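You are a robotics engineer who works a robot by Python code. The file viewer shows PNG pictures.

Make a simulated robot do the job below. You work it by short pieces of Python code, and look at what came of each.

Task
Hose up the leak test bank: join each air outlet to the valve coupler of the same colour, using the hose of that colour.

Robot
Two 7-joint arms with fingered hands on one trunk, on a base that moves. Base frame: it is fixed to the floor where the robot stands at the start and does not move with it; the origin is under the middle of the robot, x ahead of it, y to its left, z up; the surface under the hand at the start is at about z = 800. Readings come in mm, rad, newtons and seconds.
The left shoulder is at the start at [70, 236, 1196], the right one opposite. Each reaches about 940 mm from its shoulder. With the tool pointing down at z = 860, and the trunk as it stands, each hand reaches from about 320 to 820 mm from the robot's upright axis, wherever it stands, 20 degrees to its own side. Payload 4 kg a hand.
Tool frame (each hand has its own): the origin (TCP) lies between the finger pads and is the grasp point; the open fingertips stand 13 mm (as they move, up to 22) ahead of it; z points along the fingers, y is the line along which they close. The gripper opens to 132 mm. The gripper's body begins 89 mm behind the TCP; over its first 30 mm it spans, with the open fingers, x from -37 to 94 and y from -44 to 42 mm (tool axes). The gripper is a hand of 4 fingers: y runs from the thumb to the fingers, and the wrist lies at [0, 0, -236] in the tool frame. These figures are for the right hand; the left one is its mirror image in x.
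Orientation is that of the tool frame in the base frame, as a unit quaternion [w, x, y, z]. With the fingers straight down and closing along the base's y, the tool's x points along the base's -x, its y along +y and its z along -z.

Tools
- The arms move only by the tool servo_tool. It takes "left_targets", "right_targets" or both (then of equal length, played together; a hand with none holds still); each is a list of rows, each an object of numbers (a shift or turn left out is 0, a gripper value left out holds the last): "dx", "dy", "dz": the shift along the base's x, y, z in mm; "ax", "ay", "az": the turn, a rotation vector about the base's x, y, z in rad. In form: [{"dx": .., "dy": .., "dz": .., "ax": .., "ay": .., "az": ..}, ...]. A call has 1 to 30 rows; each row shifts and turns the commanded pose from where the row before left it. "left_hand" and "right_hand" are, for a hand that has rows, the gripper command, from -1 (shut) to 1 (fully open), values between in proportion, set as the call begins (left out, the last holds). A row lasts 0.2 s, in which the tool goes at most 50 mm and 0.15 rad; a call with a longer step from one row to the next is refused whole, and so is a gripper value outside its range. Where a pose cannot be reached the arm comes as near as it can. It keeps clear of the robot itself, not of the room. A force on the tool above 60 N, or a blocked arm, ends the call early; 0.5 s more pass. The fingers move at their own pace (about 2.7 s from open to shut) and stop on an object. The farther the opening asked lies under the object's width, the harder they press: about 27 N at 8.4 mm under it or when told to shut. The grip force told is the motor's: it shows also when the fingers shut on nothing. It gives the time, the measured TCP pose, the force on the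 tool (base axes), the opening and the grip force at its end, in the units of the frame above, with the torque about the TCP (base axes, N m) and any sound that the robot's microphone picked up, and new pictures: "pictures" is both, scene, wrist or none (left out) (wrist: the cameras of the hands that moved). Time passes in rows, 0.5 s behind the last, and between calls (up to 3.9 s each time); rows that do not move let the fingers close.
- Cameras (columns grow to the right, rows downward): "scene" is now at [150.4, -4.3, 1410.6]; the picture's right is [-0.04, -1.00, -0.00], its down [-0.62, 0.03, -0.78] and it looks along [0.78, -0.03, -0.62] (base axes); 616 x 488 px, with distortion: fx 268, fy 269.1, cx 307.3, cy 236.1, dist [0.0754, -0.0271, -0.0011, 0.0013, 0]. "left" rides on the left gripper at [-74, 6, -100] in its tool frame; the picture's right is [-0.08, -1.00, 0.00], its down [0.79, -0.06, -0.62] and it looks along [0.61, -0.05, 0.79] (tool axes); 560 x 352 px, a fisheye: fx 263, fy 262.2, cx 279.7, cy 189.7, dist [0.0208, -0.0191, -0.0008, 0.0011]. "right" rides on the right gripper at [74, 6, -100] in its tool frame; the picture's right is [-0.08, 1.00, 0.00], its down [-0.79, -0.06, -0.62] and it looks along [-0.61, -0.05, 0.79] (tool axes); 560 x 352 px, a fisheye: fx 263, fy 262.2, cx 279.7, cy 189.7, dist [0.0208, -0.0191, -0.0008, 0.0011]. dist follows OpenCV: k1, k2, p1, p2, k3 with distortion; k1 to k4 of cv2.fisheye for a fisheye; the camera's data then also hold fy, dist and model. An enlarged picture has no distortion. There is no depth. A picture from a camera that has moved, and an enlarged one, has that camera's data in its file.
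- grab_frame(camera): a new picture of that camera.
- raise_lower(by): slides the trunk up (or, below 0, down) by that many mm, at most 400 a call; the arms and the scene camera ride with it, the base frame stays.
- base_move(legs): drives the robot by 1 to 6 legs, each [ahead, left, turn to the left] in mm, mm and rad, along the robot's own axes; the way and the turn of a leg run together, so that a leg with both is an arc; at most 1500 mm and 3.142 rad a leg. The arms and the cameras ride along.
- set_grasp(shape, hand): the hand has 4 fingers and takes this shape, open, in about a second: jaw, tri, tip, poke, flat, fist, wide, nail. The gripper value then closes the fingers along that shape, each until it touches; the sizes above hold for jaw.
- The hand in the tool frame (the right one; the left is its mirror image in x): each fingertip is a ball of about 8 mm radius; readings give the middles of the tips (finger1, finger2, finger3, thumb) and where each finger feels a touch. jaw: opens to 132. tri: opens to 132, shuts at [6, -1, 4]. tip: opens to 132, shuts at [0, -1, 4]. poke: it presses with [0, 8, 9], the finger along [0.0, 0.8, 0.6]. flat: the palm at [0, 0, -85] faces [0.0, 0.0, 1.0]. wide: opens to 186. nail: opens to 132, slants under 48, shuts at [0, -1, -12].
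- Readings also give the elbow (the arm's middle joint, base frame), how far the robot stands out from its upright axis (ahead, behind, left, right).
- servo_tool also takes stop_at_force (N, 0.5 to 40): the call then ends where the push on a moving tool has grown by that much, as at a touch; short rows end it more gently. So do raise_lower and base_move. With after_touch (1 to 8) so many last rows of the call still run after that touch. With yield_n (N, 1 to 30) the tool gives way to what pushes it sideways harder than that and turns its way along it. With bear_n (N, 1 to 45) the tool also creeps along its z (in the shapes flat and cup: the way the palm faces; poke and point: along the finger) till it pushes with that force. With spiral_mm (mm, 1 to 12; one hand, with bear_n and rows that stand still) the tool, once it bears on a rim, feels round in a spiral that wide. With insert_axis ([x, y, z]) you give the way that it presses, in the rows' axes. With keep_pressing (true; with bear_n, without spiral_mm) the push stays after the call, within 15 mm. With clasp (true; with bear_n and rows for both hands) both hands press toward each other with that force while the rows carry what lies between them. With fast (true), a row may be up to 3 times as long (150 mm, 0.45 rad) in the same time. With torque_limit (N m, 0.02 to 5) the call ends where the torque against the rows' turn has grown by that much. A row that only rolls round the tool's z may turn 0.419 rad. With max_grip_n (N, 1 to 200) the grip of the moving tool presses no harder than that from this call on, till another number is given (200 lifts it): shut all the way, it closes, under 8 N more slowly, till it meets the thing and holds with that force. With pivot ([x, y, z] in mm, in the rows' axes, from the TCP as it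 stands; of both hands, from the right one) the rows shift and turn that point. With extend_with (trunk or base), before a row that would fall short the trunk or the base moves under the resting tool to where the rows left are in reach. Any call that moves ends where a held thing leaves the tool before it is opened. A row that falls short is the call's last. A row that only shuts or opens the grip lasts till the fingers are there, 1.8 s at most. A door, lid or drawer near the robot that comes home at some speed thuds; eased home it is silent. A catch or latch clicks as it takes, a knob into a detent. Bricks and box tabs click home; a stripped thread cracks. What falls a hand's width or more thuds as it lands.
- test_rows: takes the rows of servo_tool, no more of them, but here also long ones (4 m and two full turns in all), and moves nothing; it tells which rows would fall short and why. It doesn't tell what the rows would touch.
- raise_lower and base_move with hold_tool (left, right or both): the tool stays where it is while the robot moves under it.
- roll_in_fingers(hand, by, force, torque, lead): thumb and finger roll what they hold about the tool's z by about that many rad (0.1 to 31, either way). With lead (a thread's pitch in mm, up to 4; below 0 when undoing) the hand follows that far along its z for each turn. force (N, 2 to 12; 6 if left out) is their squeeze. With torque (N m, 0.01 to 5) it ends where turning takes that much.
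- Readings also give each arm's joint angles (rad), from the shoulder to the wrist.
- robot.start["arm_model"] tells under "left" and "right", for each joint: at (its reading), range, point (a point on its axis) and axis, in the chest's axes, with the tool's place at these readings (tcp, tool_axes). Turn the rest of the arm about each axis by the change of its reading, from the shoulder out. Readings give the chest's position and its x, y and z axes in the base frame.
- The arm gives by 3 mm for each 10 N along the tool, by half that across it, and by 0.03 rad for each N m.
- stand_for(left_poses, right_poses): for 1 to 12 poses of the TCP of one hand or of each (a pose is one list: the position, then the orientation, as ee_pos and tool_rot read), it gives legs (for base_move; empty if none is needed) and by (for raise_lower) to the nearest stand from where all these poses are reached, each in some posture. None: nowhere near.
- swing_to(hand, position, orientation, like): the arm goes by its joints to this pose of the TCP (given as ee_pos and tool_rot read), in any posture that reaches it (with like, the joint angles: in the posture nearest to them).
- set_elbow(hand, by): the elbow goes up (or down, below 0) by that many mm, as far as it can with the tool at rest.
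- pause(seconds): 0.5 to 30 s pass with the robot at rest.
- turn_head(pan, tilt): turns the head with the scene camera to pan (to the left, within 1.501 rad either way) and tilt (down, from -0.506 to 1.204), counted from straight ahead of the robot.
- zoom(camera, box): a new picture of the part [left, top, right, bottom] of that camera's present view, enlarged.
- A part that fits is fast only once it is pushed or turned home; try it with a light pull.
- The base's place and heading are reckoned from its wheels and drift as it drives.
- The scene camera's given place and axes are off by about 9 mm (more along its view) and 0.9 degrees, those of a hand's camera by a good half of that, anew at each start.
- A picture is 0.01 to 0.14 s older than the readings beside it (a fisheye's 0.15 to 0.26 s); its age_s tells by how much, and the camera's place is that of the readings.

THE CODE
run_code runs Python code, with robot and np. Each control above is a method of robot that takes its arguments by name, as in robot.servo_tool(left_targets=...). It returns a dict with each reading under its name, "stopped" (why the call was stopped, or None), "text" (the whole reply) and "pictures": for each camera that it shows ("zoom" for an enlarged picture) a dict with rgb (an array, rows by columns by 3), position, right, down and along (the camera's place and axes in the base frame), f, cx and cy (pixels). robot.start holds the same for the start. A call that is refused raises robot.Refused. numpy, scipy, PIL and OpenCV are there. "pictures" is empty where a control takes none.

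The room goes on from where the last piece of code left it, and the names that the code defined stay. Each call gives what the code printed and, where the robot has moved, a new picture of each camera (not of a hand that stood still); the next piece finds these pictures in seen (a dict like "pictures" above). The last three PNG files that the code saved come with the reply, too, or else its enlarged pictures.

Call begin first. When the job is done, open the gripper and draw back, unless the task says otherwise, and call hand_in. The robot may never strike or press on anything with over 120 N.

Request:
begin()

```text
The code runs in /workdir/runs/start0.
time_s: 0.0
left_ee_pos: [520.9, 156.2, 1186.1]
left_tool_rot: [-0.001, 0.0, 1.0, 0.0]
left_contact_force: [0.6, -0.8, -1.5]
left_wrist_torque: [0.01, -0.01, 0.05]
left_opening: 131.9
left_finger_force: 0.0
left_shape: jaw
left_fingertips: [[-22.6, 74.6, 5.6], [0.2, 73.9, 5.3], [22.5, 74.0, 5.0], [-0.4, -76.0, 3.1]]
left_joint angles: [2.555, 0.333, -2.176, 1.541, -1.461, 0.908, -2.178]
left_elbow: [270.4, 324.4, 1469.9]
right_ee_pos: [439.6, -203.3, 1173.2]
right_tool_rot: [0.0, 0.0, 1.0, 0.001]
right_contact_force: [-0.2, -0.1, -1.0]
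right_wrist_torque: [-0.01, -0.03, -0.02]
right_opening: 131.8
right_finger_force: 0.2
right_shape: jaw
right_fingertips: [[23.2, 73.7, 4.8], [0.2, 74.8, 4.7], [-22.6, 73.6, 5.1], [-0.1, -75.0, 3.5]]
right_joint angles: [-0.452, 2.555, 1.0, 1.922, -1.435, 0.871, 1.124]
right_elbow: [220.1, -406.4, 1460.6]
trunk travel left (down, up): [-675.0, 265.0]
robot x, y, heading: [0.0, 1.1, -0.0]
stands out: [621.0, 288.0, 406.0, 485.0]
chest position: [3.1, -0.2, 1195.4]
chest axes: [[1.0, 0.0, -0.0031], [0.0, 1.0, 0.0003], [0.0031, -0.0003, 1.0]]
head pan, tilt: [-0.04, 0.672]
at 0 s; pictures: scene, right, left
```

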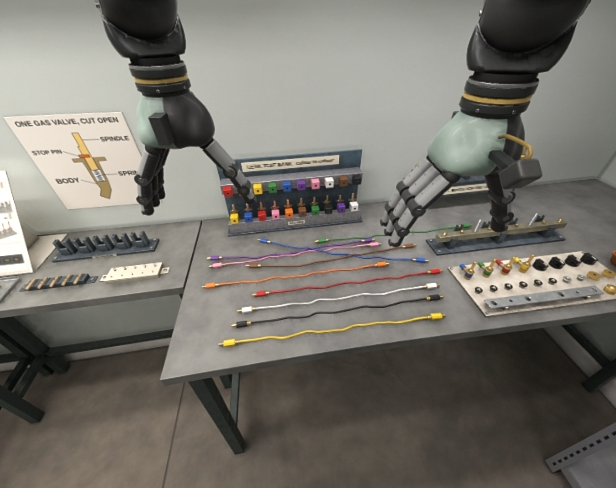

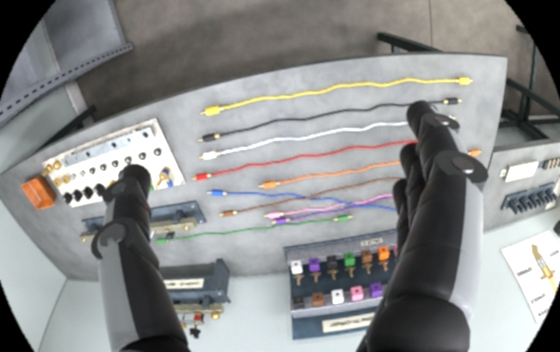

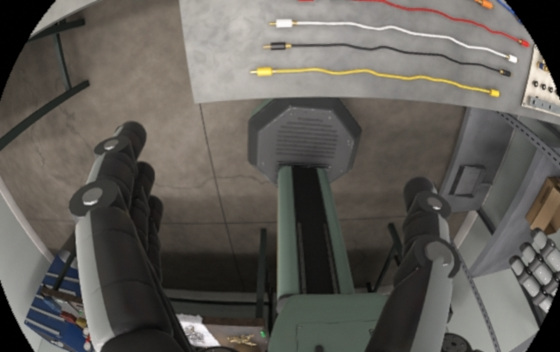

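```python
from PIL import Image
import json
def sv(name,rgb,scale=1):
    im=Image.fromarray(np.asarray(rgb).astype(np.uint8))
    if scale!=1: im=im.resize((int(im.width*scale),int(im.height*scale)),Image.LANCZOS)
    im.save(name)
print(robot.start.keys())
for k,v in robot.start['pictures'].items():
    print(k,{a:b for a,b in v.items() if a!='rgb'})
print(robot.start['arm_model'])
z=robot.zoom(camera='scene',box=[210,135,380,250])
print({a:b for a,b in z['pictures']['zoom'].items() if a!='rgb'}, z['pictures']['zoom']['rgb'].shape)
z=robot.zoom(camera='scene',box=[190,220,330,360])
z=robot.zoom(camera='scene',box=[340,205,490,345])
```

```text
dict_keys(['stopped', 'text', 'time_s', 'left_ee_pos', 'left_tool_rot', 'left_contact_force', 'left_wrist_torque', 'left_opening', 'left_finger_force', 'left_shape', 'left_fingertips', 'left_joint angles', 'left_elbow', 'right_ee_pos', 'right_tool_rot', 'right_contact_force', 'right_wrist_torque', 'right_opening', 'right_finger_force', 'right_shape', 'right_fingertips', 'right_joint angles', 'right_elbow', 'trunk travel left (down, up)', 'robot x, y, heading', 'stands out', 'chest position', 'chest axes', 'head pan, tilt', 'pictures', 'arm_model'])
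scene {'position': array([ 150.4,   -4.3, 1410.6]), 'right': array([-4.080e-02, -9.992e-01, -2.000e-04]), 'down': array([-0.6239,  0.0256, -0.7811]), 'along': array([ 0.7805, -0.0318, -0.6244]), 'f': 268.0, 'cx': 307.3, 'cy': 236.1, 'fy': 269.1, 'dist': array([ 0.0754, -0.0271, -0.0011,  0.0013,  0.    ]), 'model': 'radial', 'age_s': 0.022}
right {'position': array([ 366.1, -197.1, 1273.2]), 'right': array([7.800e-02, 9.969e-01, 6.000e-04]), 'down': array([ 0.7846, -0.0618,  0.6168]), 'along': array([ 0.615 , -0.0477, -0.787 ]), 'f': 263.0, 'cx': 279.7, 'cy': 189.7, 'fy': 262.2, 'dist': array([ 0.0208, -0.0191, -0.0008,  0.0011]), 'model': 'fisheye', 'age_s': 0.215}
left {'position': array([ 593.6,  161.3, 1286. ]), 'right': array([ 7.74e-02, -9.97e-01,  7.00e-04]), 'down': array([-0.7844, -0.0605,  0.6173]), 'along': array([-0.6154, -0.0483, -0.7867]), 'f': 263.0, 'cx': 279.7, 'cy': 189.7, 'fy': 262.2, 'dist': array([ 0.0208, -0.0191, -0.0008,  0.0011]), 'model': 'fisheye', 'age_s': 0.183}
{'left': {'at': [2.55603, 0.33406, -2.17643, 1.5406, -1.46084, 0.90844, -2.17887], 'range': [[-1.15192, 2.96706], [-0.40143, 2.56563], [-2.56563, 2.56563], [0.03491, 2.51327], [-1.46608, 1.46608], [-2.00713, 2.00713], [-3.00197, 3.00197]], 'point': [[66.3, 162.6, 0.4], [66.3, 235.9, 0.4], [120.4, 270.0, 82.6], [266.4, 325.4, 271.7], [461.1, 121.7, 278.6], [512.2, 157.1, 230.6], [512.5, 157.1, 175.6]], 'axis': [[0.0, -1.0, 0.0003], [-0.8351, 0.0002, 0.5501], [-0.5197, -0.3281, -0.7888], [0.5839, 0.5376, -0.6083], [-0.5006, -0.3514, -0.7911], [-0.5712, 0.8208, -0.0032], [-0.0053, 0.0002, 1.0]], 'slides': [False, False, False, False, False, False, False], 'tcp': [513.5, 157.0, -5.8], 'tool_axes': [[-1.0, 0.0, -0.0053], [0.0, 1.0, -0.0002], [0.0053, -0.0002, -1.0]]}, 'right': {'at': [-0.45152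, 2.55569, 0.99955, 1.92178, -1.43518, 0.87162, 1.12364], 'range': [[-1.15192, 2.96706], [-0.40143, 2.56563], [-2.56563, 2.56563], [0.03491, 2.51327], [-1.46608, 1.46608], [-2.00713, 2.00713], [-3.00197, 3.00197]], 'point': [[66.3, -161.9, 0.5], [66.3, -235.2, 0.6], [103.9, -292.8, 78.8], [213.3, -405.2, 267.2], [377.9, -176.3, 267.6], [432.3, -202.3, 217.4], [432.6, -202.3, 162.4]], 'axis': [[0.0, -1.0, 0.0003], [-0.9012, 0.0001, 0.4335], [0.3611, -0.5528, 0.751], [-0.6284, 0.4507, 0.634], [0.576, -0.2781, 0.7687], [0.433, 0.9014, 0.0017], [0.0054, -0.0008, -1.0]], 'slides': [False, False, False, False, False, False, False], 'tcp': [433.6, -202.5, -19.0], 'tool_axes': [[-1.0, 0.0007, -0.0054], [0.0007, 1.0, -0.0007], [0.0054, -0.0008, -1.0]]}}
{'position': array([ 150.4,   -4.3, 1410.6]), 'right': array([-4.080e-02, -9.992e-01, -2.000e-04]), 'down': array([-0.6239,  0.0256, -0.7811]), 'along': array([ 0.7805, -0.0318, -0.6244]), 'f': 978.1, 'cx': 352.3, 'cy': 400.3, 'age_s': 0.022} (488, 616, 3)
at 0 s; pictures: 002_zoom.png, 003_zoom.png, 004_zoom.png
```

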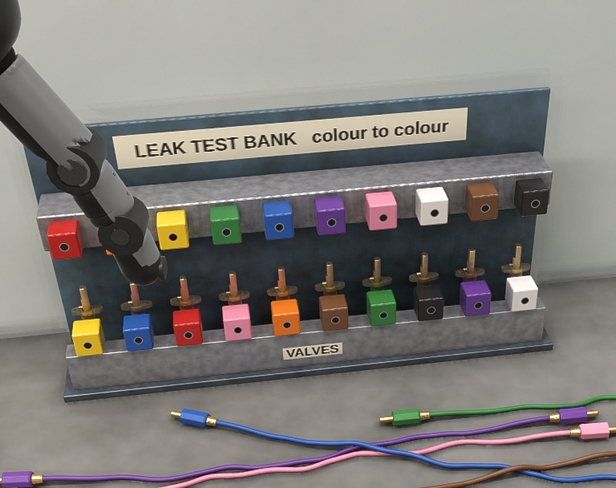

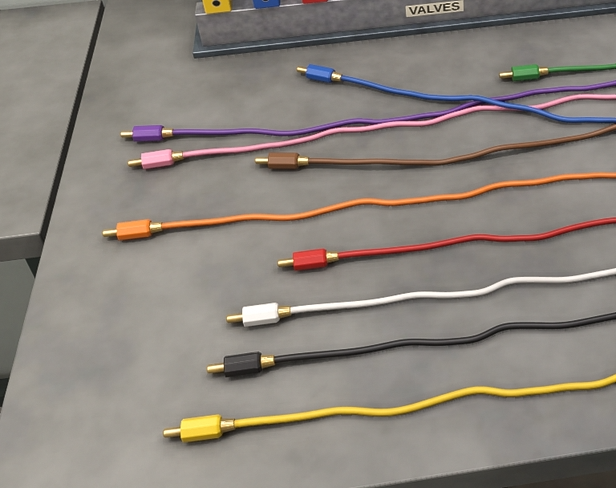

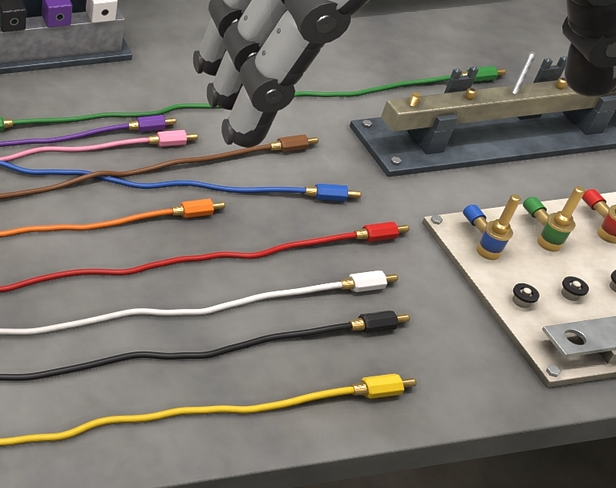

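```python
import cv2
from scipy.spatial.transform import Rotation as Rot
np.set_printoptions(precision=3,suppress=True,linewidth=160)
def cam_R(p):
    return np.array([p['right'],p['down'],p['along']]).T
def ray(p,u,v):
    K=np.array([[p['f'],0,p['cx']],[0,p.get('fy',p['f']),p['cy']],[0,0,1.]])
    pt=np.array([[[u,v]]],float)
    m=p.get('model')
    if m=='fisheye':
        x=cv2.fisheye.undistortPoints(pt,K,np.array(p['dist'],float)).ravel()
    elif m=='radial':
        x=cv2.undistortPointsIter(pt,K,np.array(p['dist'],float),None,None,(3,100,1e-9)).ravel()
    else:
        x=np.array([(u-p['cx'])/p['f'],(v-p['cy'])/p['f']])
    d=cam_R(p)@np.array([x[0],x[1],1.]); return np.array(p['position'],float),d/np.linalg.norm(d)
def proj(p,X):
    X=np.atleast_2d(np.array(X,float)); c=(X-np.array(p['position']))@cam_R(p)
    K=np.array([[p['f'],0,p['cx']],[0,p.get('fy',p['f']),p['cy']],[0,0,1.]])
    m=p.get('model')
    if m=='fisheye':
        return cv2.fisheye.projectPoints(c.reshape(-1,1,3),np.zeros(3),np.zeros(3),K,np.array(p['dist'],float))[0].reshape(-1,2)
    d=np.array(p['dist'],float) if m=='radial' else np.zeros(5)
    return cv2.projectPoints(c,np.zeros(3),np.zeros(3),K,d)[0].reshape(-1,2)
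def onz(p,u,v,z):
    o,d=ray(p,u,v); return o+d*(z-o[2])/d[2]
def tri(rays):
    A=np.zeros((3,3));b=np.zeros(3)
    for o,d in rays:
        M=np.eye(3)-np.outer(d,d);A+=M;b+=M@o
    X=np.linalg.solve(A,b)
    return X,[round(float(np.linalg.norm(np.cross(X-o,d))),1) for o,d in rays]
S=robot.start['pictures']
for n,(a,b) in dict(yelR=((435,316),(211,110)),yelL=((228,343),(465,81)),blkR=((433,298),(210,137)),redR=((433,272),(203,176)),blueL=((264,241),(420,205)),whiteSock=((353,208),(296,266)),blkSock=((357,181),(300,302))).items():
    print(n,tri([ray(S['scene'],*a),ray(S['right'],*b)]))
print(tri([ray(S['scene'],228,343),ray(S['left'],263,72)]))
print(tri([ray(S['scene'],435,316),ray(S['left'],495,93)]))
z1=robot.zoom(camera='scene',box=[300,165,370,225])
z2=robot.zoom(camera='scene',box=[210,300,280,355])
z3=robot.zoom(camera='right',box=[275,225,395,345])
```

```text
yelR (array([ 504.85 , -311.801,  884.469]), [5.9, 5.9])
yelL (array([475.427, 154.556, 843.674]), [8.8, 8.8])
blkR (array([ 548.195, -321.79 ,  892.725]), [4.9, 4.9])
redR (array([ 615.922, -346.44 ,  907.243]), [6.0, 6.0])
blueL (array([756.015,  93.423, 889.122]), [18.5, 18.5])
whiteSock (array([ 922.921, -196.462,  895.695]), [12.3, 12.3])
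blkSock (array([ 916.794, -193.774, 1001.397]), [11.3, 11.3])
(array([492.793, 173.692, 826.109]), [8.6, 8.6])
(array([ 543.126, -333.477,  822.829]), [8.9, 8.9])
at 0 s; pictures: 005_zoom.png, 006_zoom.png, 007_zoom.png
```

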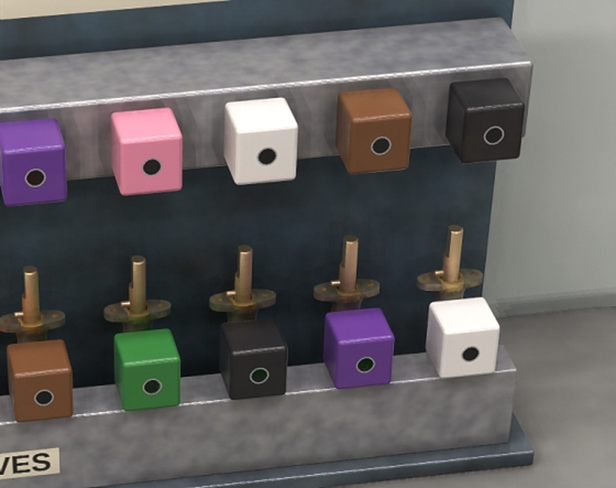

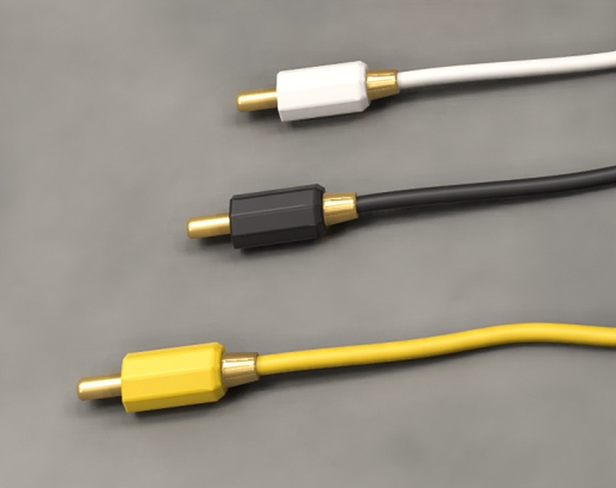

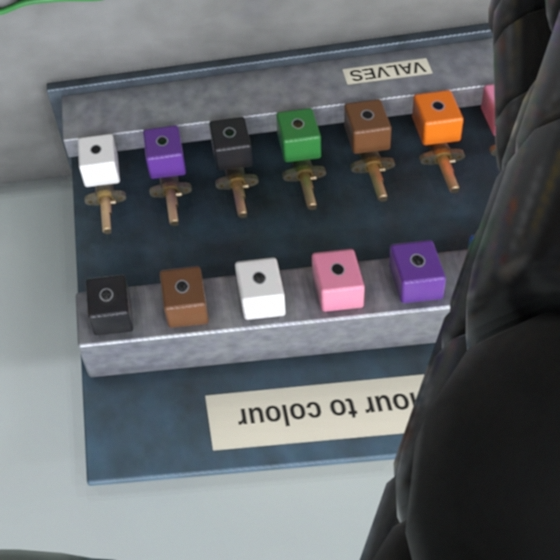

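```python
import time,datetime
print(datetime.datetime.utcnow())
r=robot.set_grasp(shape='tip',hand='right')
print(r['text'])
for g in [0,-0.5,-0.75]:
    r=robot.servo_tool(right_targets=[{}]*6,right_hand=g)
    print(g,r['right_opening'],r['right_fingertips'])
r=robot.set_grasp(shape='tri',hand='left')
print(r['left_fingertips'])
for g in [0,-0.5,-0.75]:
    r=robot.servo_tool(left_targets=[{}]*6,left_hand=g)
    print(g,r['left_opening'],r['left_fingertips'])
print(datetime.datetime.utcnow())
```

```text
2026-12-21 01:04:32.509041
time_s: 0.9
left_ee_pos: [520.7, 156.5, 1186.0]
left_tool_rot: [-0.001, 0.0, 1.0, 0.0]
left_contact_force: [0.2, 0.3, -0.1]
left_wrist_torque: [-0.02, -0.01, 0.0]
left_opening: 131.9
left_finger_force: 0.1
left_shape: jaw
left_fingertips: [[-22.6, 74.6, 5.6], [0.2, 73.9, 5.3], [22.5, 74.0, 5.0], [-0.4, -76.0, 3.1]]
left_joint angles: [2.555, 0.335, -2.176, 1.541, -1.461, 0.909, -2.18]
left_elbow: [270.4, 324.4, 1469.9]
right_ee_pos: [439.9, -203.6, 1173.5]
right_tool_rot: [-0.001, 0.0, 1.0, 0.001]
right_contact_force: [-0.1, 0.1, 0.5]
right_wrist_torque: [0.0, -0.01, -0.02]
right_opening: 131.9
right_finger_force: 0.0
right_shape: tip
right_fingertips: [[22.5, 98.5, -9.0], [0.2, 74.8, 4.7], [-23.3, 99.0, -8.3], [0.6, -76.5, 4.1]]
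right_joint angles: [-0.452, 2.557, 0.998, 1.92, -1.436, 0.873, 1.121]
right_elbow: [216.9, -404.9, 1458.8]
trunk travel left (down, up): [-675.0, 265.0]
robot x, y, heading: [0.0, 1.1, -0.0]
stands out: [621.0, 288.0, 406.0, 485.0]
chest position: [3.1, -0.2, 1195.4]
chest axes: [[1.0, 0.0, -0.0031], [0.0, 1.0, 0.0003], [0.0031, -0.0003, 1.0]]
head pan, tilt: [-0.04, 0.672]
0 66.2 [[23.5, 102.9, -12.2], [-0.8, 40.6, 4.8], [-22.9, 103.0, -12.0], [0.5, -43.6, 4.2]]
-0.5 33.2 [[23.5, 102.9, -12.2], [-0.2, 25.7, 5.2], [-22.9, 103.0, -12.0], [0.3, -25.8, 3.1]]
-0.75 16.2 [[23.0, 102.2, -11.2], [-0.3, 15.8, 5.4], [-23.1, 102.3, -12.4], [0.4, -18.1, 4.2]]
[[-22.6, 74.6, 5.6], [0.2, 73.9, 5.3], [23.5, 100.5, -10.5], [-0.2, -76.1, 3.8]]
0 65.6 [[-23.3, 40.1, 5.3], [-0.2, 40.4, 4.9], [22.4, 103.3, -12.9], [0.1, -43.9, 3.4]]
-0.5 33.2 [[-22.9, 24.4, 5.7], [0.3, 24.2, 4.8], [22.4, 103.3, -12.9], [0.4, -25.8, 3.4]]
-0.75 17.3 [[-23.2, 16.4, 5.5], [-0.1, 16.2, 5.2], [22.5, 103.3, -12.1], [0.0, -16.6, 2.6]]
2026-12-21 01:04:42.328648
at 18 s; pictures: scene, right, left
```

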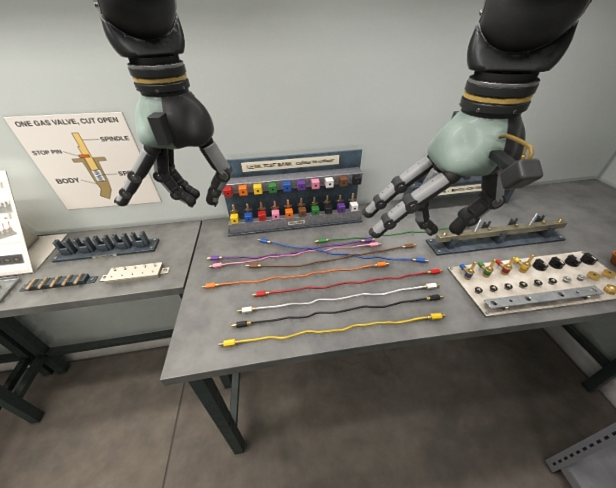

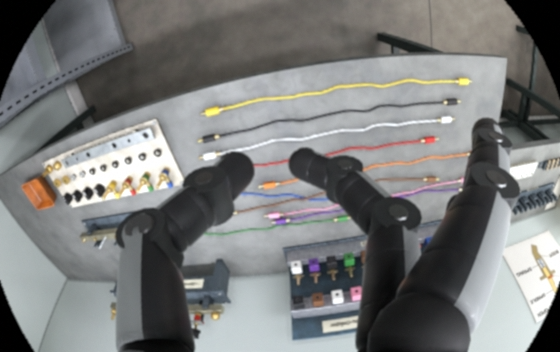

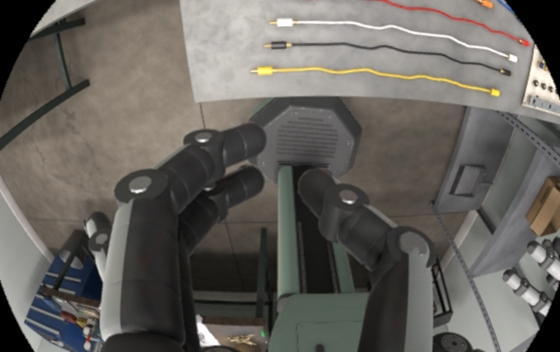

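```python
z1=robot.zoom(camera='scene',box=[350,100,550,260])
z2=robot.zoom(camera='scene',box=[95,80,265,220])
z3=robot.zoom(camera='right',box=[130,90,450,330])
```

```text
at 18 s; pictures: 017_zoom.png, 018_zoom.png, 019_zoom.png
```

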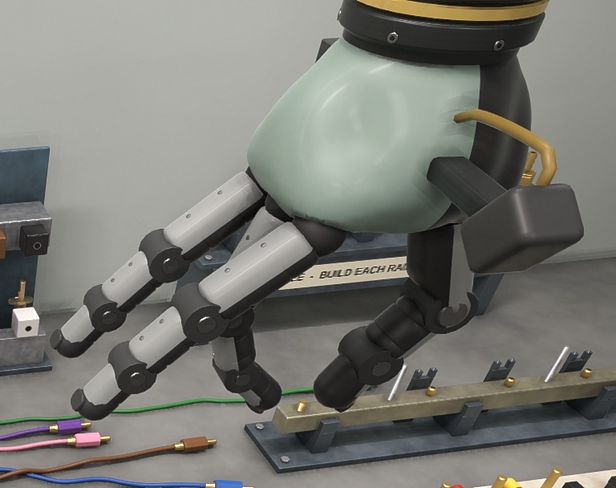

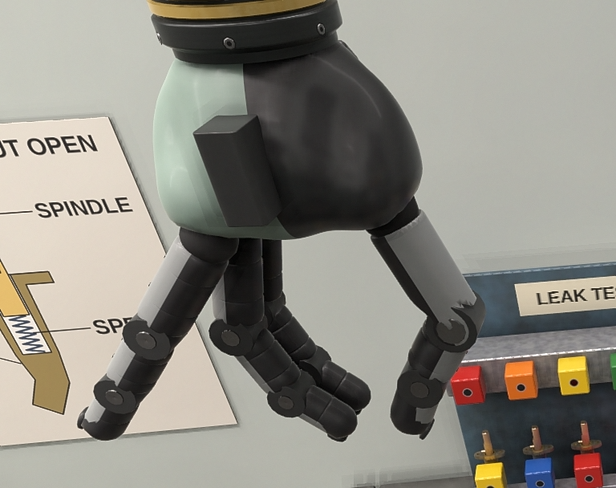

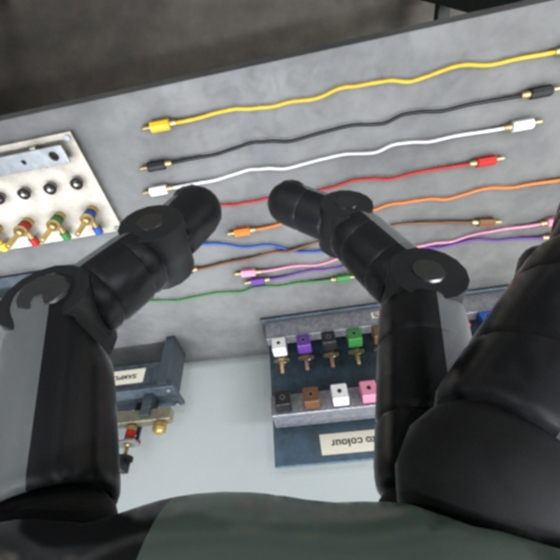

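```python
def q2R(q): return Rot.from_quat([q[1],q[2],q[3],q[0]]).as_matrix()
def R2q(R):
    q=Rot.from_matrix(R).as_quat(); return [float(q[3]),float(q[0]),float(q[1]),float(q[2])]
ST={'r':r}
def upd(r):
    if 'left_ee_pos' in r: ST['r']=r
    return r
def pose(h,r=None):
    r=r or ST['r']; return np.array(r[h+'_ee_pos'],float),q2R(r[h+'_tool_rot'])
print(z3.keys())
p=z3['pictures']['zoom']; P,R=pose('right')
for n,(u,v),x in [('f tip',(290,202),0),('f dip',(345,203),9),('f pip',(428,270),10),('t tip',(197,210),0),('t dip',(150,223),10),('t pip',(42,292),11)]:
    o,d=ray(p,u,v); o=R.T@(o-P); d=R.T@d
    print(n,o+d*(x-o[0])/d[0])
sc=S['scene']
for n,(u,v) in dict(baseFL=(228,236),baseFR=(361,221),tabFL=(161,379),tabFR=(616,312),tabBL=(202,220)).items(): print(n,onz(sc,u,v,815))
def toolR(az,tilt,h,roll=0):
    # az: heading of the plug's pin (rad from +x), tilt: lean of tool z from straight down toward the pin; camera on the pin side
    a=np.array([np.cos(az),np.sin(az),0]); up=np.array([0,0,1.])
    z=a*np.sin(tilt)-up*np.cos(tilt); x=a*np.cos(tilt)+up*np.sin(tilt)
    if h=='left': x=-x
    R=np.array([x,np.cross(z,x),z]).T
    return Rot.from_rotvec(a*roll).as_matrix()@R
d2r=np.pi/180
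def PQ(P,R): return [float(x) for x in P]+R2q(R)
for t in (30,45,60):
  print(t,robot.stand_for(right_poses=[PQ([900,y,z],toolR(0.08,t*d2r,'right')) for y in (-200,170) for z in (870,980)])['text'])
```

```text
dict_keys(['stopped', 'text', '1.36 times; it has an f, cx and cy of its own', 'pictures'])
f tip [ 0.    13.948 15.19 ]
f dip [ 9.    30.802 -1.674]
f pip [ 10.     44.526 -35.65 ]
t tip [  0.    -21.742  13.868]
t dip [ 10.    -32.328  -7.421]
t pip [ 11.    -53.243 -36.933]
baseFL [906.851 246.037 815.   ]
baseFR [ 978.153 -242.845  815.   ]
tabFL [428.898 292.187 815.   ]
tabFR [ 555.91  -800.044  815.   ]
tabBL [1008.713  361.944  815.   ]
30 legs: [[150.0, 150.0, 0.0], [0.0, 0.0, 0.262]]
by: 0.0
45 legs: [[225.0, 75.0, 0.0]]
by: 0.0
60 legs: [[150.0, 150.0, 0.0]]
by: 0.0
at 18 s; pictures: scene
```

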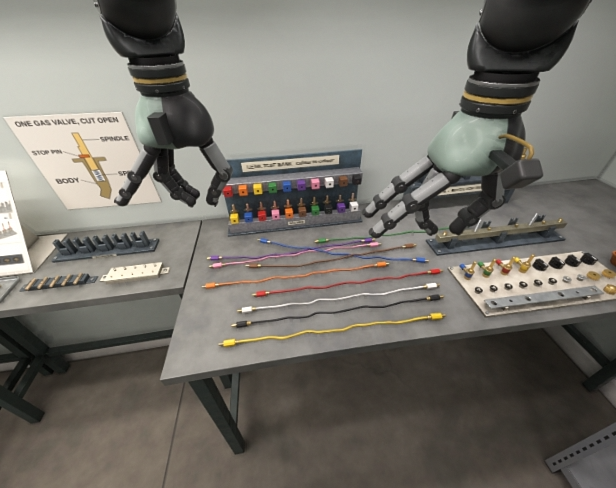

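```python
AM=robot.start['arm_model']
def fk_chest(h,q):
    m=AM[h]; R=np.eye(3); t=np.zeros(3); pts=[];axs=[]
    for i in range(7):
        a=np.array(m['axis'][i]);a=a/np.linalg.norm(a);p=np.array(m['point'][i])
        pts.append(R@p+t);axs.append(R@a)
        Ri=Rot.from_rotvec(a*(q[i]-m['at'][i])).as_matrix()
        t=R@(p-Ri@p)+t;R=R@Ri
    return R@np.array(m['tcp'])+t,R@np.array(m['tool_axes']).T,np.array(pts),np.array(axs)
def chest(r=None):
    r=r or ST['r']; return np.array(r['chest position']),np.array(r['chest axes']).T
def ik(h,P,R,q0,C,iters=60):
    c,Rc=C; Pt=Rc.T@(np.array(P)-c); Rt=Rc.T@R
    lo,hi=np.array(AM[h]['range']).T; lo=lo+0.06;hi=hi-0.06; lo[3]=0.35
    q=np.clip(np.array(q0,float),lo,hi)
    for it in range(iters):
        p,Rr,pts,axs=fk_chest(h,q)
        e=np.r_[(Pt-p)/300,Rot.from_matrix(Rt@Rr.T).as_rotvec()]
        if np.linalg.norm(e)<1e-3: break
        J=np.vstack([np.cross(axs,p-pts).T/300,axs.T])
        act=np.ones(7,bool)
        for k in range(3):
            Ja=J*act; dq=Ja.T@np.linalg.solve(Ja@Ja.T+0.003*np.eye(6),e)
            bad=((q<=lo+1e-6)&(dq<0))|((q>=hi-1e-6)&(dq>0))
            if not bad.any(): break
            act&=~bad
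        dq*=min(1,0.4/(np.abs(dq).max()+1e-9)); q=np.clip(q+dq,lo,hi)
    return q,np.linalg.norm(e),Rc@pts[3]+c
for h in ('left','right'):
    p_,R_,pts,axs=fk_chest(h,r[h+'_joint angles']); c,Rc=chest()
    print(Rc@p_+c,r[h+'_ee_pos'])
    print(fk_chest(h,np.zeros(7))[:3])
ends=dict(yellow=((228,343),(435,316)),black=((240,324),(433,298)),white=((246,310),(431,286)),red=((261,294),(433,272)),orange=((210,285),(382,263)),brown=((253,266),(407,246)),pink=((216,265),(375,244)),purple=((214,258),(369,239)),blue=((264,241),(420,260)),green=((323,240),(465,226)))
E0={k:[onz(sc,*a,824) for a in v] for k,v in ends.items()}
for k,v in E0.items(): print(k,v[0],v[1],np.linalg.norm(v[0]-v[1]))
```

```text
[ 515.211  157.729 1188.64 ] [519.7, 156.5, 1186.7]
(array([  69.177,  235.48 , -942.065]), array([[-0.   ,  1.   ,  0.003],
       [ 1.   ,  0.   , -0.   ],
       [-0.   ,  0.003, -1.   ]]), array([[  66.3  ,  162.6  ,    0.4  ],
       [  66.312,  235.9  ,    0.36 ],
       [  66.679,  235.792, -103.786],
       [  98.841,  235.718, -346.911],
       [  68.347,  235.655, -627.124],
       [  68.538,  235.606, -705.663],
       [  68.691,  235.583, -760.663]]))
[ 435.249 -202.159 1175.736] [439.6, -203.3, 1173.5]
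(array([  69.093, -235.414, -941.719]), array([[-0.   ,  1.   ,  0.003],
       [ 1.   ,  0.   , -0.   ],
       [-0.   ,  0.003, -1.   ]]), array([[  66.3  , -161.9  ,    0.5  ],
       [  66.266, -235.2  ,    0.592],
       [  66.587, -235.19 , -103.555],
       [  98.717, -235.258, -346.587],
       [  68.132, -235.284, -626.86 ],
       [  68.401, -235.331, -705.316],
       [  68.587, -235.377, -760.316]]))
yellow [495.956 165.867 824.   ] [ 549.636 -341.923  824.   ] 510.61925220163454
black [544.265 146.21  824.   ] [ 604.878 -359.991  824.   ] 509.81602527665245
white [584.546 137.293 824.   ] [ 646.021 -371.519  824.   ] 512.5119667842096
red [634.847 103.586 824.   ] [ 698.691 -398.812  824.   ] 506.43896693512784
orange [674.007 250.391 824.   ] [ 741.282 -259.773  824.   ] 514.5809676757966
brown [744.164 138.379 824.   ] [ 817.544 -362.248  824.   ] 505.9765665183997
pink [753.636 251.681 824.   ] [ 831.855 -259.892  824.   ] 517.5188575398533
purple [785.325 264.922 824.   ] [ 858.933 -245.729  824.   ] 515.9288425868176
blue [862.965 115.019 824.   ] [ 750.296 -379.991  824.   ] 507.67122763106306
green [860.035 -87.286 824.   ] [ 917.624 -601.305  824.   ] 517.2353454370468
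at 18 s; pictures: none, as the robot has not moved
```

```python
def rod(a,t):
    K=np.array([[0,-a[2],a[1]],[a[2],0,-a[0]],[-a[1],a[0],0]]); return np.eye(3)+np.sin(t)*K+(1-np.cos(t))*K@K
_AM={h:(np.array(AM[h]['axis'])/np.linalg.norm(AM[h]['axis'],axis=1)[:,None],np.array(AM[h]['point']),np.array(AM[h]['at']),np.array(AM[h]['tcp']),np.array(AM[h]['tool_axes']).T) for h in AM}
def fk_chest(h,q):
    A,Pp,at,tcp,T=_AM[h]; R=np.eye(3); t=np.zeros(3); pts=np.zeros((7,3));axs=np.zeros((7,3))
    for i in range(7):
        a=A[i];p=Pp[i]; pts[i]=R@p+t;axs[i]=R@a
        Ri=rod(a,q[i]-at[i]); t=R@(p-Ri@p)+t;R=R@Ri
    return R@tcp+t,R@T,pts,axs
rng=np.random.default_rng(0)
def iksols(h,P,R,C,n=12):
    lo,hi=np.array(AM[h]['range']).T; out=[]
    for i in range(n):
        q,e,el=ik(h,P,R,rng.uniform(lo,hi),C,40)
        if e<2e-3: out.append((q,el))
    return out
def Rz(a): return rod(np.array([0,0,1.]),a)
C=(np.array([200,-90,1195.]),Rz(0.13))
t0=time.time()
for nm,P,az in [('lowL',[880,210,880],.14),('lowR',[940,-210,880],.14),('upL',[890,210,990],.14),('upR',[950,-210,990],.14),('yelL',E0['yellow'][0],1.69),('purL',E0['purple'][0],1.69),('yelR',E0['yellow'][1],-1.45),('brR',E0['brown'][1],-1.45)]:
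  for h in ('right','left'):
    s=iksols(h,P,toolR(az,35*d2r,h),C,10)
    print(nm,h,len(s))
    for q,el in s[:3]: print('    ',q.round(2),el.round(0))
print(time.time()-t0)
```

```text
lowL right 0
lowL left 5
     [ 1.13  0.63 -1.04  1.5  -1.25 -0.76 -2.62] [ 485.  369. 1085.]
     [ 0.67  0.14 -0.03  1.48 -1.34 -1.43  2.94] [467. 231. 946.]
     [ 0.53  0.03  0.02  1.61 -0.63 -1.53  2.19] [437. 190. 913.]
lowR right 4
     [ 0.54 -0.03 -0.14  1.59  0.62 -1.52  1.08] [ 499. -274.  915.]
     [ 0.56  0.03  0.06  1.58 -0.73 -1.51  2.24] [ 507. -300.  918.]
     [ 0.67  0.14 -0.    1.47 -1.28 -1.42  2.83] [ 538. -331.  945.]
lowR left 0
upL right 0
upL left 7
     [ 0.88 -0.24  0.44  1.48 -1.39 -1.91  2.57] [ 522.  121. 1000.]
     [ 2.02  0.57 -2.12  1.58 -0.95 -0.14 -2.12] [ 495.  351. 1316.]
     [ 0.7  -0.02 -0.04  1.66 -0.11 -1.76  1.73] [482. 177. 950.]
upR right 8
     [ 0.91  0.19 -0.54  1.46  1.41 -1.89  0.65] [ 588. -326. 1006.]
     [ 0.9   0.19 -0.53  1.46  1.39 -1.89  0.65] [ 588. -326. 1005.]
     [ 0.83 -0.17  0.35  1.52 -1.13 -1.82  2.37] [ 561. -232.  985.]
upR left 0
yelL right 5
     [ 0.14 -0.29 -1.04  1.86  1.36 -1.84 -0.21] [ 342. -183.  876.]
     [-0.03 -0.34 -0.91  1.92  0.9  -1.75  0.03] [ 287. -175.  876.]
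     [ 0.81  0.05 -1.19  1.86 -1.34 -0.66  2.94] [ 554. -271.  965.]
yelL left 1
     [ 1.84  0.05 -2.27  2.23 -1.41  0.11  0.45] [ 574.  190. 1270.]
purL right 0
purL left 1
     [ 1.72  0.02 -2.48  1.05 -1.37  0.24 -0.63] [ 581.  186. 1224.]
yelR right 0
yelR left 2
     [ 0.78 -0.17 -1.2   1.62 -1.31 -0.74  2.84] [491.  97. 965.]
     [ 1.5  -0.19 -1.88  1.72 -0.69 -0.27 -2.94] [ 579.  103. 1163.]
brR right 1
     [ 1.82  0.25 -2.49  1.4  -1.32  0.11 -0.52] [ 638. -339. 1258.]
brR left 0
3.9384806156158447
at 18 s; pictures: none, as the robot has not moved
```

```python
def brod(a,t):
    K=np.array([[0,-a[2],a[1]],[a[2],0,-a[0]],[-a[1],a[0],0]]); return np.eye(3)+np.sin(t)[:,None,None]*K+(1-np.cos(t))[:,None,None]*(K@K)
def bfk(h,Q):
    A,Pp,at,tcp,T=_AM[h]; N=len(Q); R=np.tile(np.eye(3),(N,1,1)); t=np.zeros((N,3)); pts=np.zeros((N,7,3));axs=np.zeros((N,7,3))
    for i in range(7):
        a=A[i];p=Pp[i]; pts[:,i]=R@p+t;axs[:,i]=R@a
        Ri=brod(a,Q[:,i]-at[i]); t=np.einsum('nij,nj->ni',R,p-Ri@p)+t;R=R@Ri
    return R@tcp+t,R@T,pts,axs
def bik(h,P,R,C,n=60,iters=45,Q0=None,mg=0.08):
    c,Rc=C; Pt=Rc.T@(np.array(P,float)-c); Rt=Rc.T@R
    lo,hi=np.array(AM[h]['range']).T; lo=lo+mg;hi=hi-mg; lo[3]=0.4
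    Q=rng.uniform(lo,hi,(n,7)) if Q0 is None else np.clip(np.atleast_2d(np.array(Q0,float)),lo,hi)
    for it in range(iters):
        p,Rr,pts,axs=bfk(h,Q)
        e=np.c_[(Pt-p)/300,Rot.from_matrix(Rt@Rr.transpose(0,2,1)).as_rotvec()]
        J=np.concatenate([np.cross(axs,p[:,None]-pts)/300,axs],2).transpose(0,2,1)
        act=np.ones(Q.shape,bool)
        for k in range(2):
            Ja=J*act[:,None,:]; dq=(Ja.transpose(0,2,1)@np.linalg.solve(Ja@Ja.transpose(0,2,1)+0.003*np.eye(6),e[...,None]))[...,0]
            act&=~(((Q<=lo+1e-6)&(dq<0))|((Q>=hi-1e-6)&(dq>0)))
        dq*=np.minimum(1,0.5/(np.abs(dq).max(1)+1e-9))[:,None]; Q=np.clip(Q+dq,lo,hi)
    ok=np.linalg.norm(e,axis=1)<3e-3
    return Q[ok],pts[ok,3]@Rc.T+c
def margin(h,Q):
    lo,hi=np.array(AM[h]['range']).T; return np.minimum(Q-lo,hi-Q).min(-1)
# work in chest-centred frame: right hand, which TCP places are reachable
t0=time.time()
for dz in (0,120):
  C=(np.array([0,0,1195.+dz]),np.eye(3))
  for nm,az,z in [('insert low',0,880),('pick pin left',np.pi/2,824),('pick pin right',-np.pi/2,824)]:
    print(dz,nm)
    for x in (750,650,550,450,350):
        row=[]
        for y in (300,200,100,0,-100,-200,-300,-400):
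            Q,el=bik('right',[x,y,z],toolR(az,35*d2r,'right'),C,40,35)
            row.append('%4.2f'%margin('right',Q).max() if len(Q) else '  - ')
        print(x,' '.join(row))
print(time.time()-t0)
```

```text
0 insert low
750   -    -  0.19 0.40 0.52 0.50 0.52 0.52
650   -    -  0.27 0.37 0.38 0.41 0.38 0.37
550   -  0.15 0.22 0.32 0.39 0.33 0.28 0.37
450   -  0.10 0.09 0.18 0.12   -    -  0.17
350   -    -    -    -    -    -    -    - 
0 pick pin left
750   -    -    -    -    -    -    -    - 
650   -  0.12 0.49 0.45 0.49 0.43 0.47 0.17
550 0.12 0.33 0.35 0.37 0.49 0.55 0.39 0.27
450 0.25 0.29 0.25 0.32 0.40 0.35 0.48 0.27
350 0.19 0.21 0.12 0.19 0.21 0.26 0.40 0.48
0 pick pin right
750   -    -    -    -    -    -    -    - 
650   -    -    -    -    -    -  0.08 0.10
550   -    -    -    -    -  0.09 0.11 0.11
450   -    -    -    -  0.08 0.13 0.11 0.08
350   -    -    -    -  0.10 0.10 0.10   - 
120 insert low
750   -    -  0.17 0.39 0.62 0.63 0.68 0.71
650   -    -  0.35 0.51 0.59 0.55 0.49 0.53
550   -  0.19 0.43 0.52 0.55 0.49 0.27 0.24
450   -  0.25 0.31 0.37 0.33 0.24 0.26 0.17
350   -  0.17 0.15 0.17 0.14   -    -  0.14
120 pick pin left
750   -    -    -    -    -    -    -    - 
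650   -    -  0.27 0.58 0.67 0.41 0.37   - 
550   -  0.36 0.48 0.64 0.65 0.61 0.52 0.58
450 0.21 0.51 0.48 0.58 0.69 0.76 0.60 0.38
350 0.29 0.42 0.39 0.52 0.46 0.51 0.64 0.71
120 pick pin right
750   -    -    -    -    -    -    -    - 
650   -    -    -    -    -  0.36 0.41 0.45
550   -    -    -  0.11   -  0.11 0.15 0.19
450   -    -    -    -  0.08 0.11 0.12 0.14
350   -    -    -    -  0.11 0.12 0.11 0.11
13.790095329284668
at 18 s; pictures: none, as the robot has not moved
```

```python
print('leg foot',onz(sc,238,452,0),onz(sc,232,448,0),onz(sc,245,448,0))
L=S['left']
for uv in [(248,118),(270,99),(335,97),(362,122),(355,172),(330,193),(250,160)]:
    print(uv,onz(L,*uv,250),onz(L,*uv,150))
print('table edge',onz(L,200,103,815),onz(L,340,97,815),onz(L,500,108,815))
r=upd(robot.raise_lower(by=120)); print(r['chest position'],r['left_ee_pos'],r['right_ee_pos'])
r=upd(robot.turn_head(pan=0,tilt=1.2))
```

```text
leg foot [502.494 269.043   0.   ] [516.83  296.198   0.   ] [514.09  242.116   0.   ]
(248, 118) [157.539 260.944 250.   ] [115.448 270.562 150.   ]
(270, 99) [248.319 173.316 250.   ] [214.99  174.476 150.   ]
(335, 97) [282.9   -90.538 250.   ] [ 252.91  -114.847  150.   ]
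(362, 122) [ 185.458 -230.522  250.   ] [ 146.062 -268.343  150.   ]
(355, 172) [ -78.689 -260.389  250.   ] [-143.582 -301.093  150.   ]
(330, 193) [-218.501 -160.628  250.   ] [-296.889 -191.702  150.   ]
(250, 160) [-52.51  248.441 250.   ] [-114.876  256.852  150.   ]
table edge [423.371 300.008 815.   ] [453.571  37.317 815.   ] [ 509.172 -365.143  815.   ]
[5.1, -0.5, 1314.7] [520.8, 155.0, 1306.0] [441.1, -202.5, 1293.3]
at 21 s; pictures: scene, right, left
```

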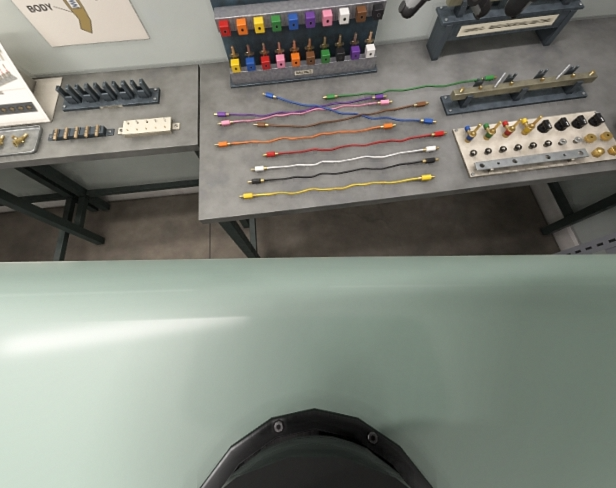

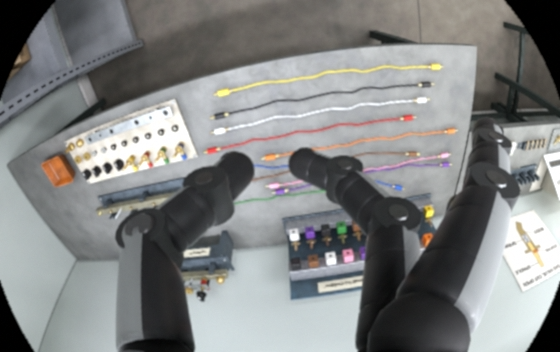

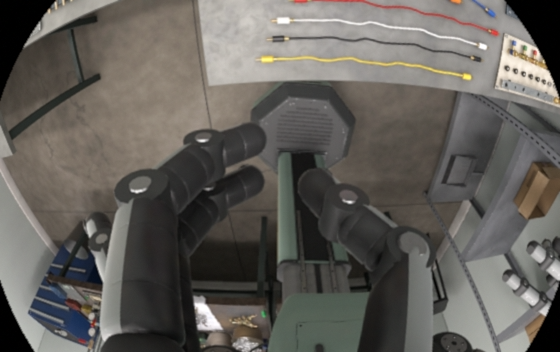

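```python
r=upd(robot.turn_head(pan=0,tilt=0.85))
r=upd(robot.base_move(legs=[[0,-80,0],[0,0,0.13],[180,0,0]]))
print(r['text'])
C=chest()
def score(h,Q): 
    return np.minimum(margin(h,Q),0.5)+0.5*np.minimum(np.abs(np.cos(Q[:,5])),0.7)
def best(h,P,R,C=None,n=80,k=3,pr=True):
    Q,el=bik(h,P,R,C or chest(),n)
    if not len(Q):
        if pr: print('none')
        return None
    s=score(h,Q); o=np.argsort(-s)
    if pr:
        for i in o[:k]: print('   ',Q[i].round(2),el[i].round(0),s[i].round(2))
    return Q[o[0]]
for nm,P,az in [('lowM',[900,0,880],.13),('lowR',[940,-210,880],.13),('yelL',E0['yellow'][0],1.69),('blkL',E0['black'][0],1.69),('purL',E0['purple'][0],1.69),('grL',E0['green'][0],1.69),('yelR',E0['yellow'][1],-1.45),('brR',E0['brown'][1],-1.45)]:
    print(nm); best('right',P,toolR(az,28*d2r,'right'))
```

```text
time_s: 25.8
left_ee_pos: [671.5, 165.0, 1305.8]
left_tool_rot: [-0.001, -0.066, 0.998, 0.0]
left_contact_force: [-0.6, -0.6, -0.5]
left_wrist_torque: [-0.04, 0.01, 0.0]
left_opening: 17.3
left_finger_force: 0.0
left_shape: tri
left_fingertips: [[-23.2, 16.4, 5.5], [-0.1, 16.2, 5.2], [22.5, 103.3, -12.1], [0.0, -16.6, 2.6]]
left_joint angles: [2.56, 0.335, -2.175, 1.543, -1.468, 0.911, -2.182]
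left_elbow: [401.8, 300.6, 1583.3]
right_ee_pos: [638.0, -202.2, 1294.1]
right_tool_rot: [-0.002, -0.065, 0.998, 0.0]
right_contact_force: [0.9, -1.2, 0.7]
right_wrist_torque: [0.01, 0.01, 0.01]
right_opening: 16.2
right_finger_force: 0.1
right_shape: tip
right_fingertips: [[23.0, 102.2, -11.2], [-0.3, 15.8, 5.4], [-23.1, 102.3, -12.4], [0.4, -18.1, 4.2]]
right_joint angles: [-0.445, 2.557, 1.0, 1.923, -1.436, 0.878, 1.124]
right_elbow: [445.7, -431.4, 1583.6]
trunk travel left (down, up): [-794.0, 146.0]
robot x, y, heading: [173.3, -57.2, 0.13]
stands out: [621.0, 288.0, 407.0, 484.0]
chest position: [180.7, -57.7, 1316.4]
chest axes: [[0.9915, 0.13, -0.0042], [-0.13, 0.9915, 0.0002], [0.0042, 0.0003, 1.0]]
head pan, tilt: [0.0, 0.85]
lowM
    [ 1.42  0.12 -1.84  1.02 -0.93 -0.37 -2.27] [ 618. -249. 1254.] 0.85
    [ 1.34  0.14 -1.68  1.01 -0.98 -0.48 -2.38] [ 615. -257. 1233.] 0.84
    [ 1.49  0.09 -2.    1.04 -0.88 -0.27 -2.16] [ 620. -240. 1274.] 0.84
lowR
    [ 1.56  0.52 -2.12  1.23 -0.69 -0.17 -2.39] [ 608. -390. 1296.] 0.8
    [ 1.33  0.59 -1.66  1.19 -0.86 -0.36 -2.65] [ 592. -411. 1241.] 0.7
    [ 0.62  0.24 -0.16  1.21 -0.78 -1.2   2.45] [ 507. -332. 1059.] 0.68
yelL
    [ 0.72  0.13 -1.31  1.66 -1.13 -0.69  2.63] [ 512. -267. 1060.] 0.69
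    [ 0.69  0.13 -1.28  1.65 -1.14 -0.71  2.61] [ 506. -266. 1054.] 0.67
    [ 0.81  0.14 -1.42  1.67 -1.06 -0.62  2.69] [ 532. -267. 1079.] 0.66
blkL
    [ 0.88  0.2  -1.42  1.62 -1.04 -0.51  2.64] [ 549. -286. 1098.] 0.71
    [ 0.91  0.2  -1.46  1.62 -1.01 -0.48  2.66] [ 555. -286. 1107.] 0.69
    [ 0.94  0.2  -1.5   1.63 -0.99 -0.46  2.69] [ 561. -285. 1115.] 0.66
purL
none
grL
    [ 1.25  0.17 -1.64  0.4  -1.1   0.46  1.85] [ 607. -268. 1204.] 0.71
    [ 1.25  0.17 -1.64  0.4  -1.1   0.46  1.85] [ 607. -268. 1204.] 0.71
    [ 1.25  0.17 -1.64  0.4  -1.1   0.46  1.85] [ 607. -268. 1204.] 0.71
yelR
    [ 1.56  0.51 -2.43  2.09 -1.32 -0.41  0.08] [ 607. -391. 1290.] 0.49
    [ 1.57  0.5  -2.43  2.1  -1.31 -0.41  0.08] [ 608. -390. 1292.] 0.48
    [ 1.55  0.52 -2.41  2.09 -1.34 -0.42  0.07] [ 605. -395. 1287.] 0.48
brR
    [ 1.51  0.37 -2.32  1.08 -1.2  -0.05 -0.76] [ 618. -343. 1275.] 0.59
    [ 1.49  0.39 -2.26  1.07 -1.23 -0.09 -0.79] [ 616. -348. 1269.] 0.59
    [ 1.52  0.37 -2.34  1.09 -1.19 -0.04 -0.75] [ 618. -342. 1277.] 0.57
at 26 s; pictures: scene, right, left
```

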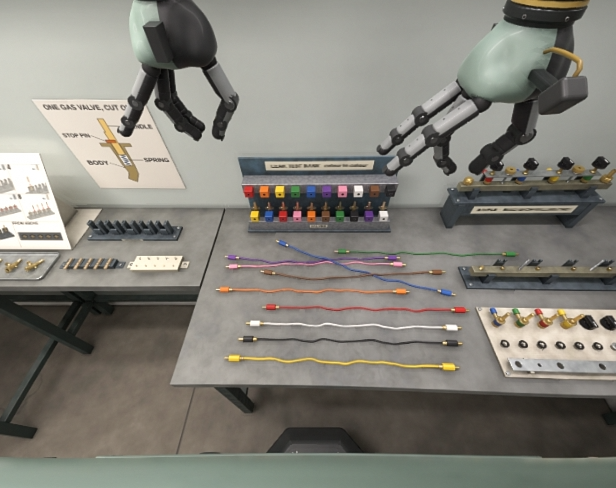

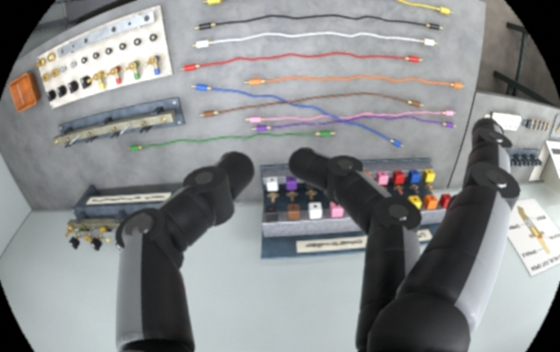

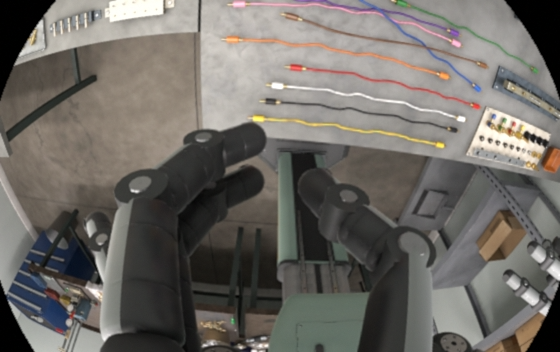

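```python
def toolB(az,tilt,h,roll=0):
    # camera behind the plug; roll>0 lifts the finger side
    a=np.array([np.cos(az),np.sin(az),0]); up=np.array([0,0,1.])
    z=a*np.sin(tilt)-up*np.cos(tilt); x=-(a*np.cos(tilt)+up*np.sin(tilt))
    if h=='left': x=-x; roll=-roll
    R=np.array([x,np.cross(z,x),z]).T
    return rod(a,roll)@R
print(toolB(0,0,'right',0.1),toolB(0,0,'left',0.1))
for dz in (40,120):
  C=(np.array([0,0,1195.+dz]),np.eye(3))
  for nm,az,z in [('insert low',0,880),('insert up',0,990),('pick pin left',np.pi/2,824),('pick pin right',-np.pi/2,824),('pick pin right-near',-2.4,824)]:
    print(dz,nm)
    for x in ((750,650,550) if az==0 else (650,550,450,350)):
        row=[]
        for y in (300,200,100,0,-100,-200,-300,-400):
            Q,el=bik('right',[x,y,z],toolB(az,25*d2r,'right'),C,40,35)
            row.append('%4.2f'%margin('right',Q).max() if len(Q) else '  - ')
        print(x,' '.join(row))
```

```text
[[-1.     0.     0.   ]
 [ 0.     0.995  0.1  ]
 [ 0.     0.1   -0.995]] [[ 1.     0.     0.   ]
 [ 0.    -0.995 -0.1  ]
 [ 0.     0.1   -0.995]]
40 insert low
750   -    -  0.08 0.35 0.48 0.52 0.49 0.56
650   -    -  0.24 0.45 0.32 0.35 0.49 0.57
550   -    -  0.26 0.28 0.41 0.43 0.46 0.39
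40 insert up
750   -    -    -  0.31 0.40 0.42 0.29 0.41
650   -    -  0.23 0.36 0.33 0.33 0.42 0.36
550   -    -  0.26 0.44 0.26 0.28 0.34 0.50
40 pick pin left
650   -    -  0.32 0.60 0.55 0.34 0.42 0.28
550   -  0.29 0.58 0.63 0.63 0.34 0.40 0.32
450 0.10 0.39 0.63 0.58 0.54 0.32 0.51 0.45
350 0.14 0.29 0.50 0.32 0.24 0.27 0.38 0.54
40 pick pin right
650   -    -    -    -  0.10 0.14 0.12 0.19
550   -    -    -    -  0.09 0.17 0.09 0.10
450   -    -    -    -    -    -    -  0.17
350   -    -    -  0.08 0.24 0.18   -  0.09
40 pick pin right-near
650   -    -    -    -    -  0.08 0.10 0.21
550   -    -    -    -    -    -    -  0.13
450   -    -    -  0.13 0.11 0.12 0.15 0.09
350   -    -    -  0.21 0.31 0.16 0.17 0.10
120 insert low
750   -    -    -  0.34 0.51 0.61 0.65 0.72
650   -    -  0.26 0.41 0.54 0.50 0.60 0.64
550   -  0.11 0.33 0.43 0.48 0.43 0.58 0.52
120 insert up
750   -    -  0.09 0.34 0.45 0.42 0.53 0.50
650   -    -  0.23 0.27 0.41 0.45 0.45 0.40
550   -    -  0.26 0.40 0.36 0.40 0.33 0.42
120 pick pin left
650   -    -  0.17 0.46 0.60 0.55 0.46 0.41
550   -  0.22 0.53 0.44 0.65 0.60 0.47 0.52
450   -  0.39 0.65 0.64 0.66 0.54 0.55 0.52
350 0.15 0.40 0.65 0.49 0.42 0.27 0.54 0.62
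120 pick pin right
650   -    -    -    -  0.25 0.42 0.35 0.46
550   -    -    -  0.12 0.13 0.16 0.22 0.22
450   -    -    -    -    -    -  0.12 0.24
350   -    -    -    -  0.08 0.09   -  0.17
120 pick pin right-near
650   -    -    -    -    -    -    -    - 
550   -    -    -    -    -    -  0.09 0.22
450   -    -    -  0.08 0.16 0.21 0.10 0.09
350   -    -    -  0.18 0.13 0.24 0.13 0.10
at 26 s; pictures: none, as the robot has not moved
```

```python
def rows_to(P0,R0,P1,R1,step=40,astep=0.13,nmin=1):
    d=np.array(P1,float)-P0; w=Rot.from_matrix(R1@R0.T).as_rotvec()
    n=max(nmin,int(np.ceil(np.linalg.norm(d)/step)),int(np.ceil(np.linalg.norm(w)/astep)))
    return [dict(dx=float(d[0]/n),dy=float(d[1]/n),dz=float(d[2]/n),ax=float(w[0]/n),ay=float(w[1]/n),az=float(w[2]/n))]*n
def servo(h,rows,g=None,**kw):
    a={h+'_targets':rows}
    if g is not None: a[h+'_hand']=float(g)
    r=upd(robot.servo_tool(**a,**kw))
    if r['stopped']: print('STOPPED:',r['stopped'])
    return r
def perr(h,P,R):
    P0,R0=pose(h); return np.linalg.norm(P0-P),np.linalg.norm(Rot.from_matrix(R@R0.T).as_rotvec())
def move(h,P,R=None,step=40,astep=0.13,g=None,fine=0,**kw):
    P0,R0=pose(h); R=R0 if R is None else R; P=np.array(P,float)
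    rows=rows_to(P0,R0,P,R,step,astep)
    for i in range(0,len(rows),30):
        r=servo(h,rows[i:i+30],g,**kw)
        if r['stopped']: return r
    for i in range(fine):
        e=perr(h,P,R)
        if e[0]<0.4 and e[1]<0.004: break
        if e[0]>15: break
        r=servo(h,rows_to(*pose(h),P,R)+[{}])
    e=perr(h,P,R)
    if e[0]>4 or e[1]>0.03: print('move off by',e, r['text'][:300] if e[0]>10 else '')
    return r
def swing(h,P,R,like=None):
    kw={} if like is None else dict(like=[float(x) for x in like])
    r=upd(robot.swing_to(hand=h,position=[float(x) for x in P],orientation=R2q(R),**kw))
    if r['stopped']: print('STOPPED:',r['stopped'])
    return r
def inchest(x,y,z):
    bx,by,hd=ST['r']['robot x, y, heading']; return Rz(hd)@np.array([x,y,0.])+np.array([bx,by,z])
def st(h):
    r=ST['r']; print(h,r[h+'_ee_pos'],'F',r[h+'_contact_force'],'T',r[h+'_wrist_torque'],'open',r[h+'_opening'],'grip',r[h+'_finger_force'],'q',r[h+'_joint angles'],'el',r[h+'_elbow'])
AZ=0.135
Pl=inchest(420,430,1130); Rl=toolB(AZ,25*d2r,'left')
ql=best('left',Pl,Rl)
Pr=np.array([820,-130,1000.]); Rr=toolB(AZ,25*d2r,'right')
qr=best('right',Pr,Rr)
```

```text
[ 2.29 -0.25  1.83  2.37  1.25  0.05  1.05] [ 486.  164. 1536.] 0.5
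    [ 0.69  1.84 -0.45  2.37 -1.25  0.05  0.72] [ 143.  516. 1397.] 0.49
    [ 0.66  1.86 -0.43  2.37 -1.23  0.06  0.72] [ 142.  515. 1403.] 0.49
    [ 1.9   0.51 -2.13  1.78 -0.98 -0.21  1.23] [ 598. -388. 1402.] 0.78
    [ 1.92  0.5  -2.17  1.78 -0.95 -0.2   1.24] [ 597. -384. 1409.] 0.75
    [ 1.73  0.58 -1.88  1.75 -1.15 -0.31  1.14] [ 600. -406. 1356.] 0.67
at 26 s; pictures: none, as the robot has not moved
```

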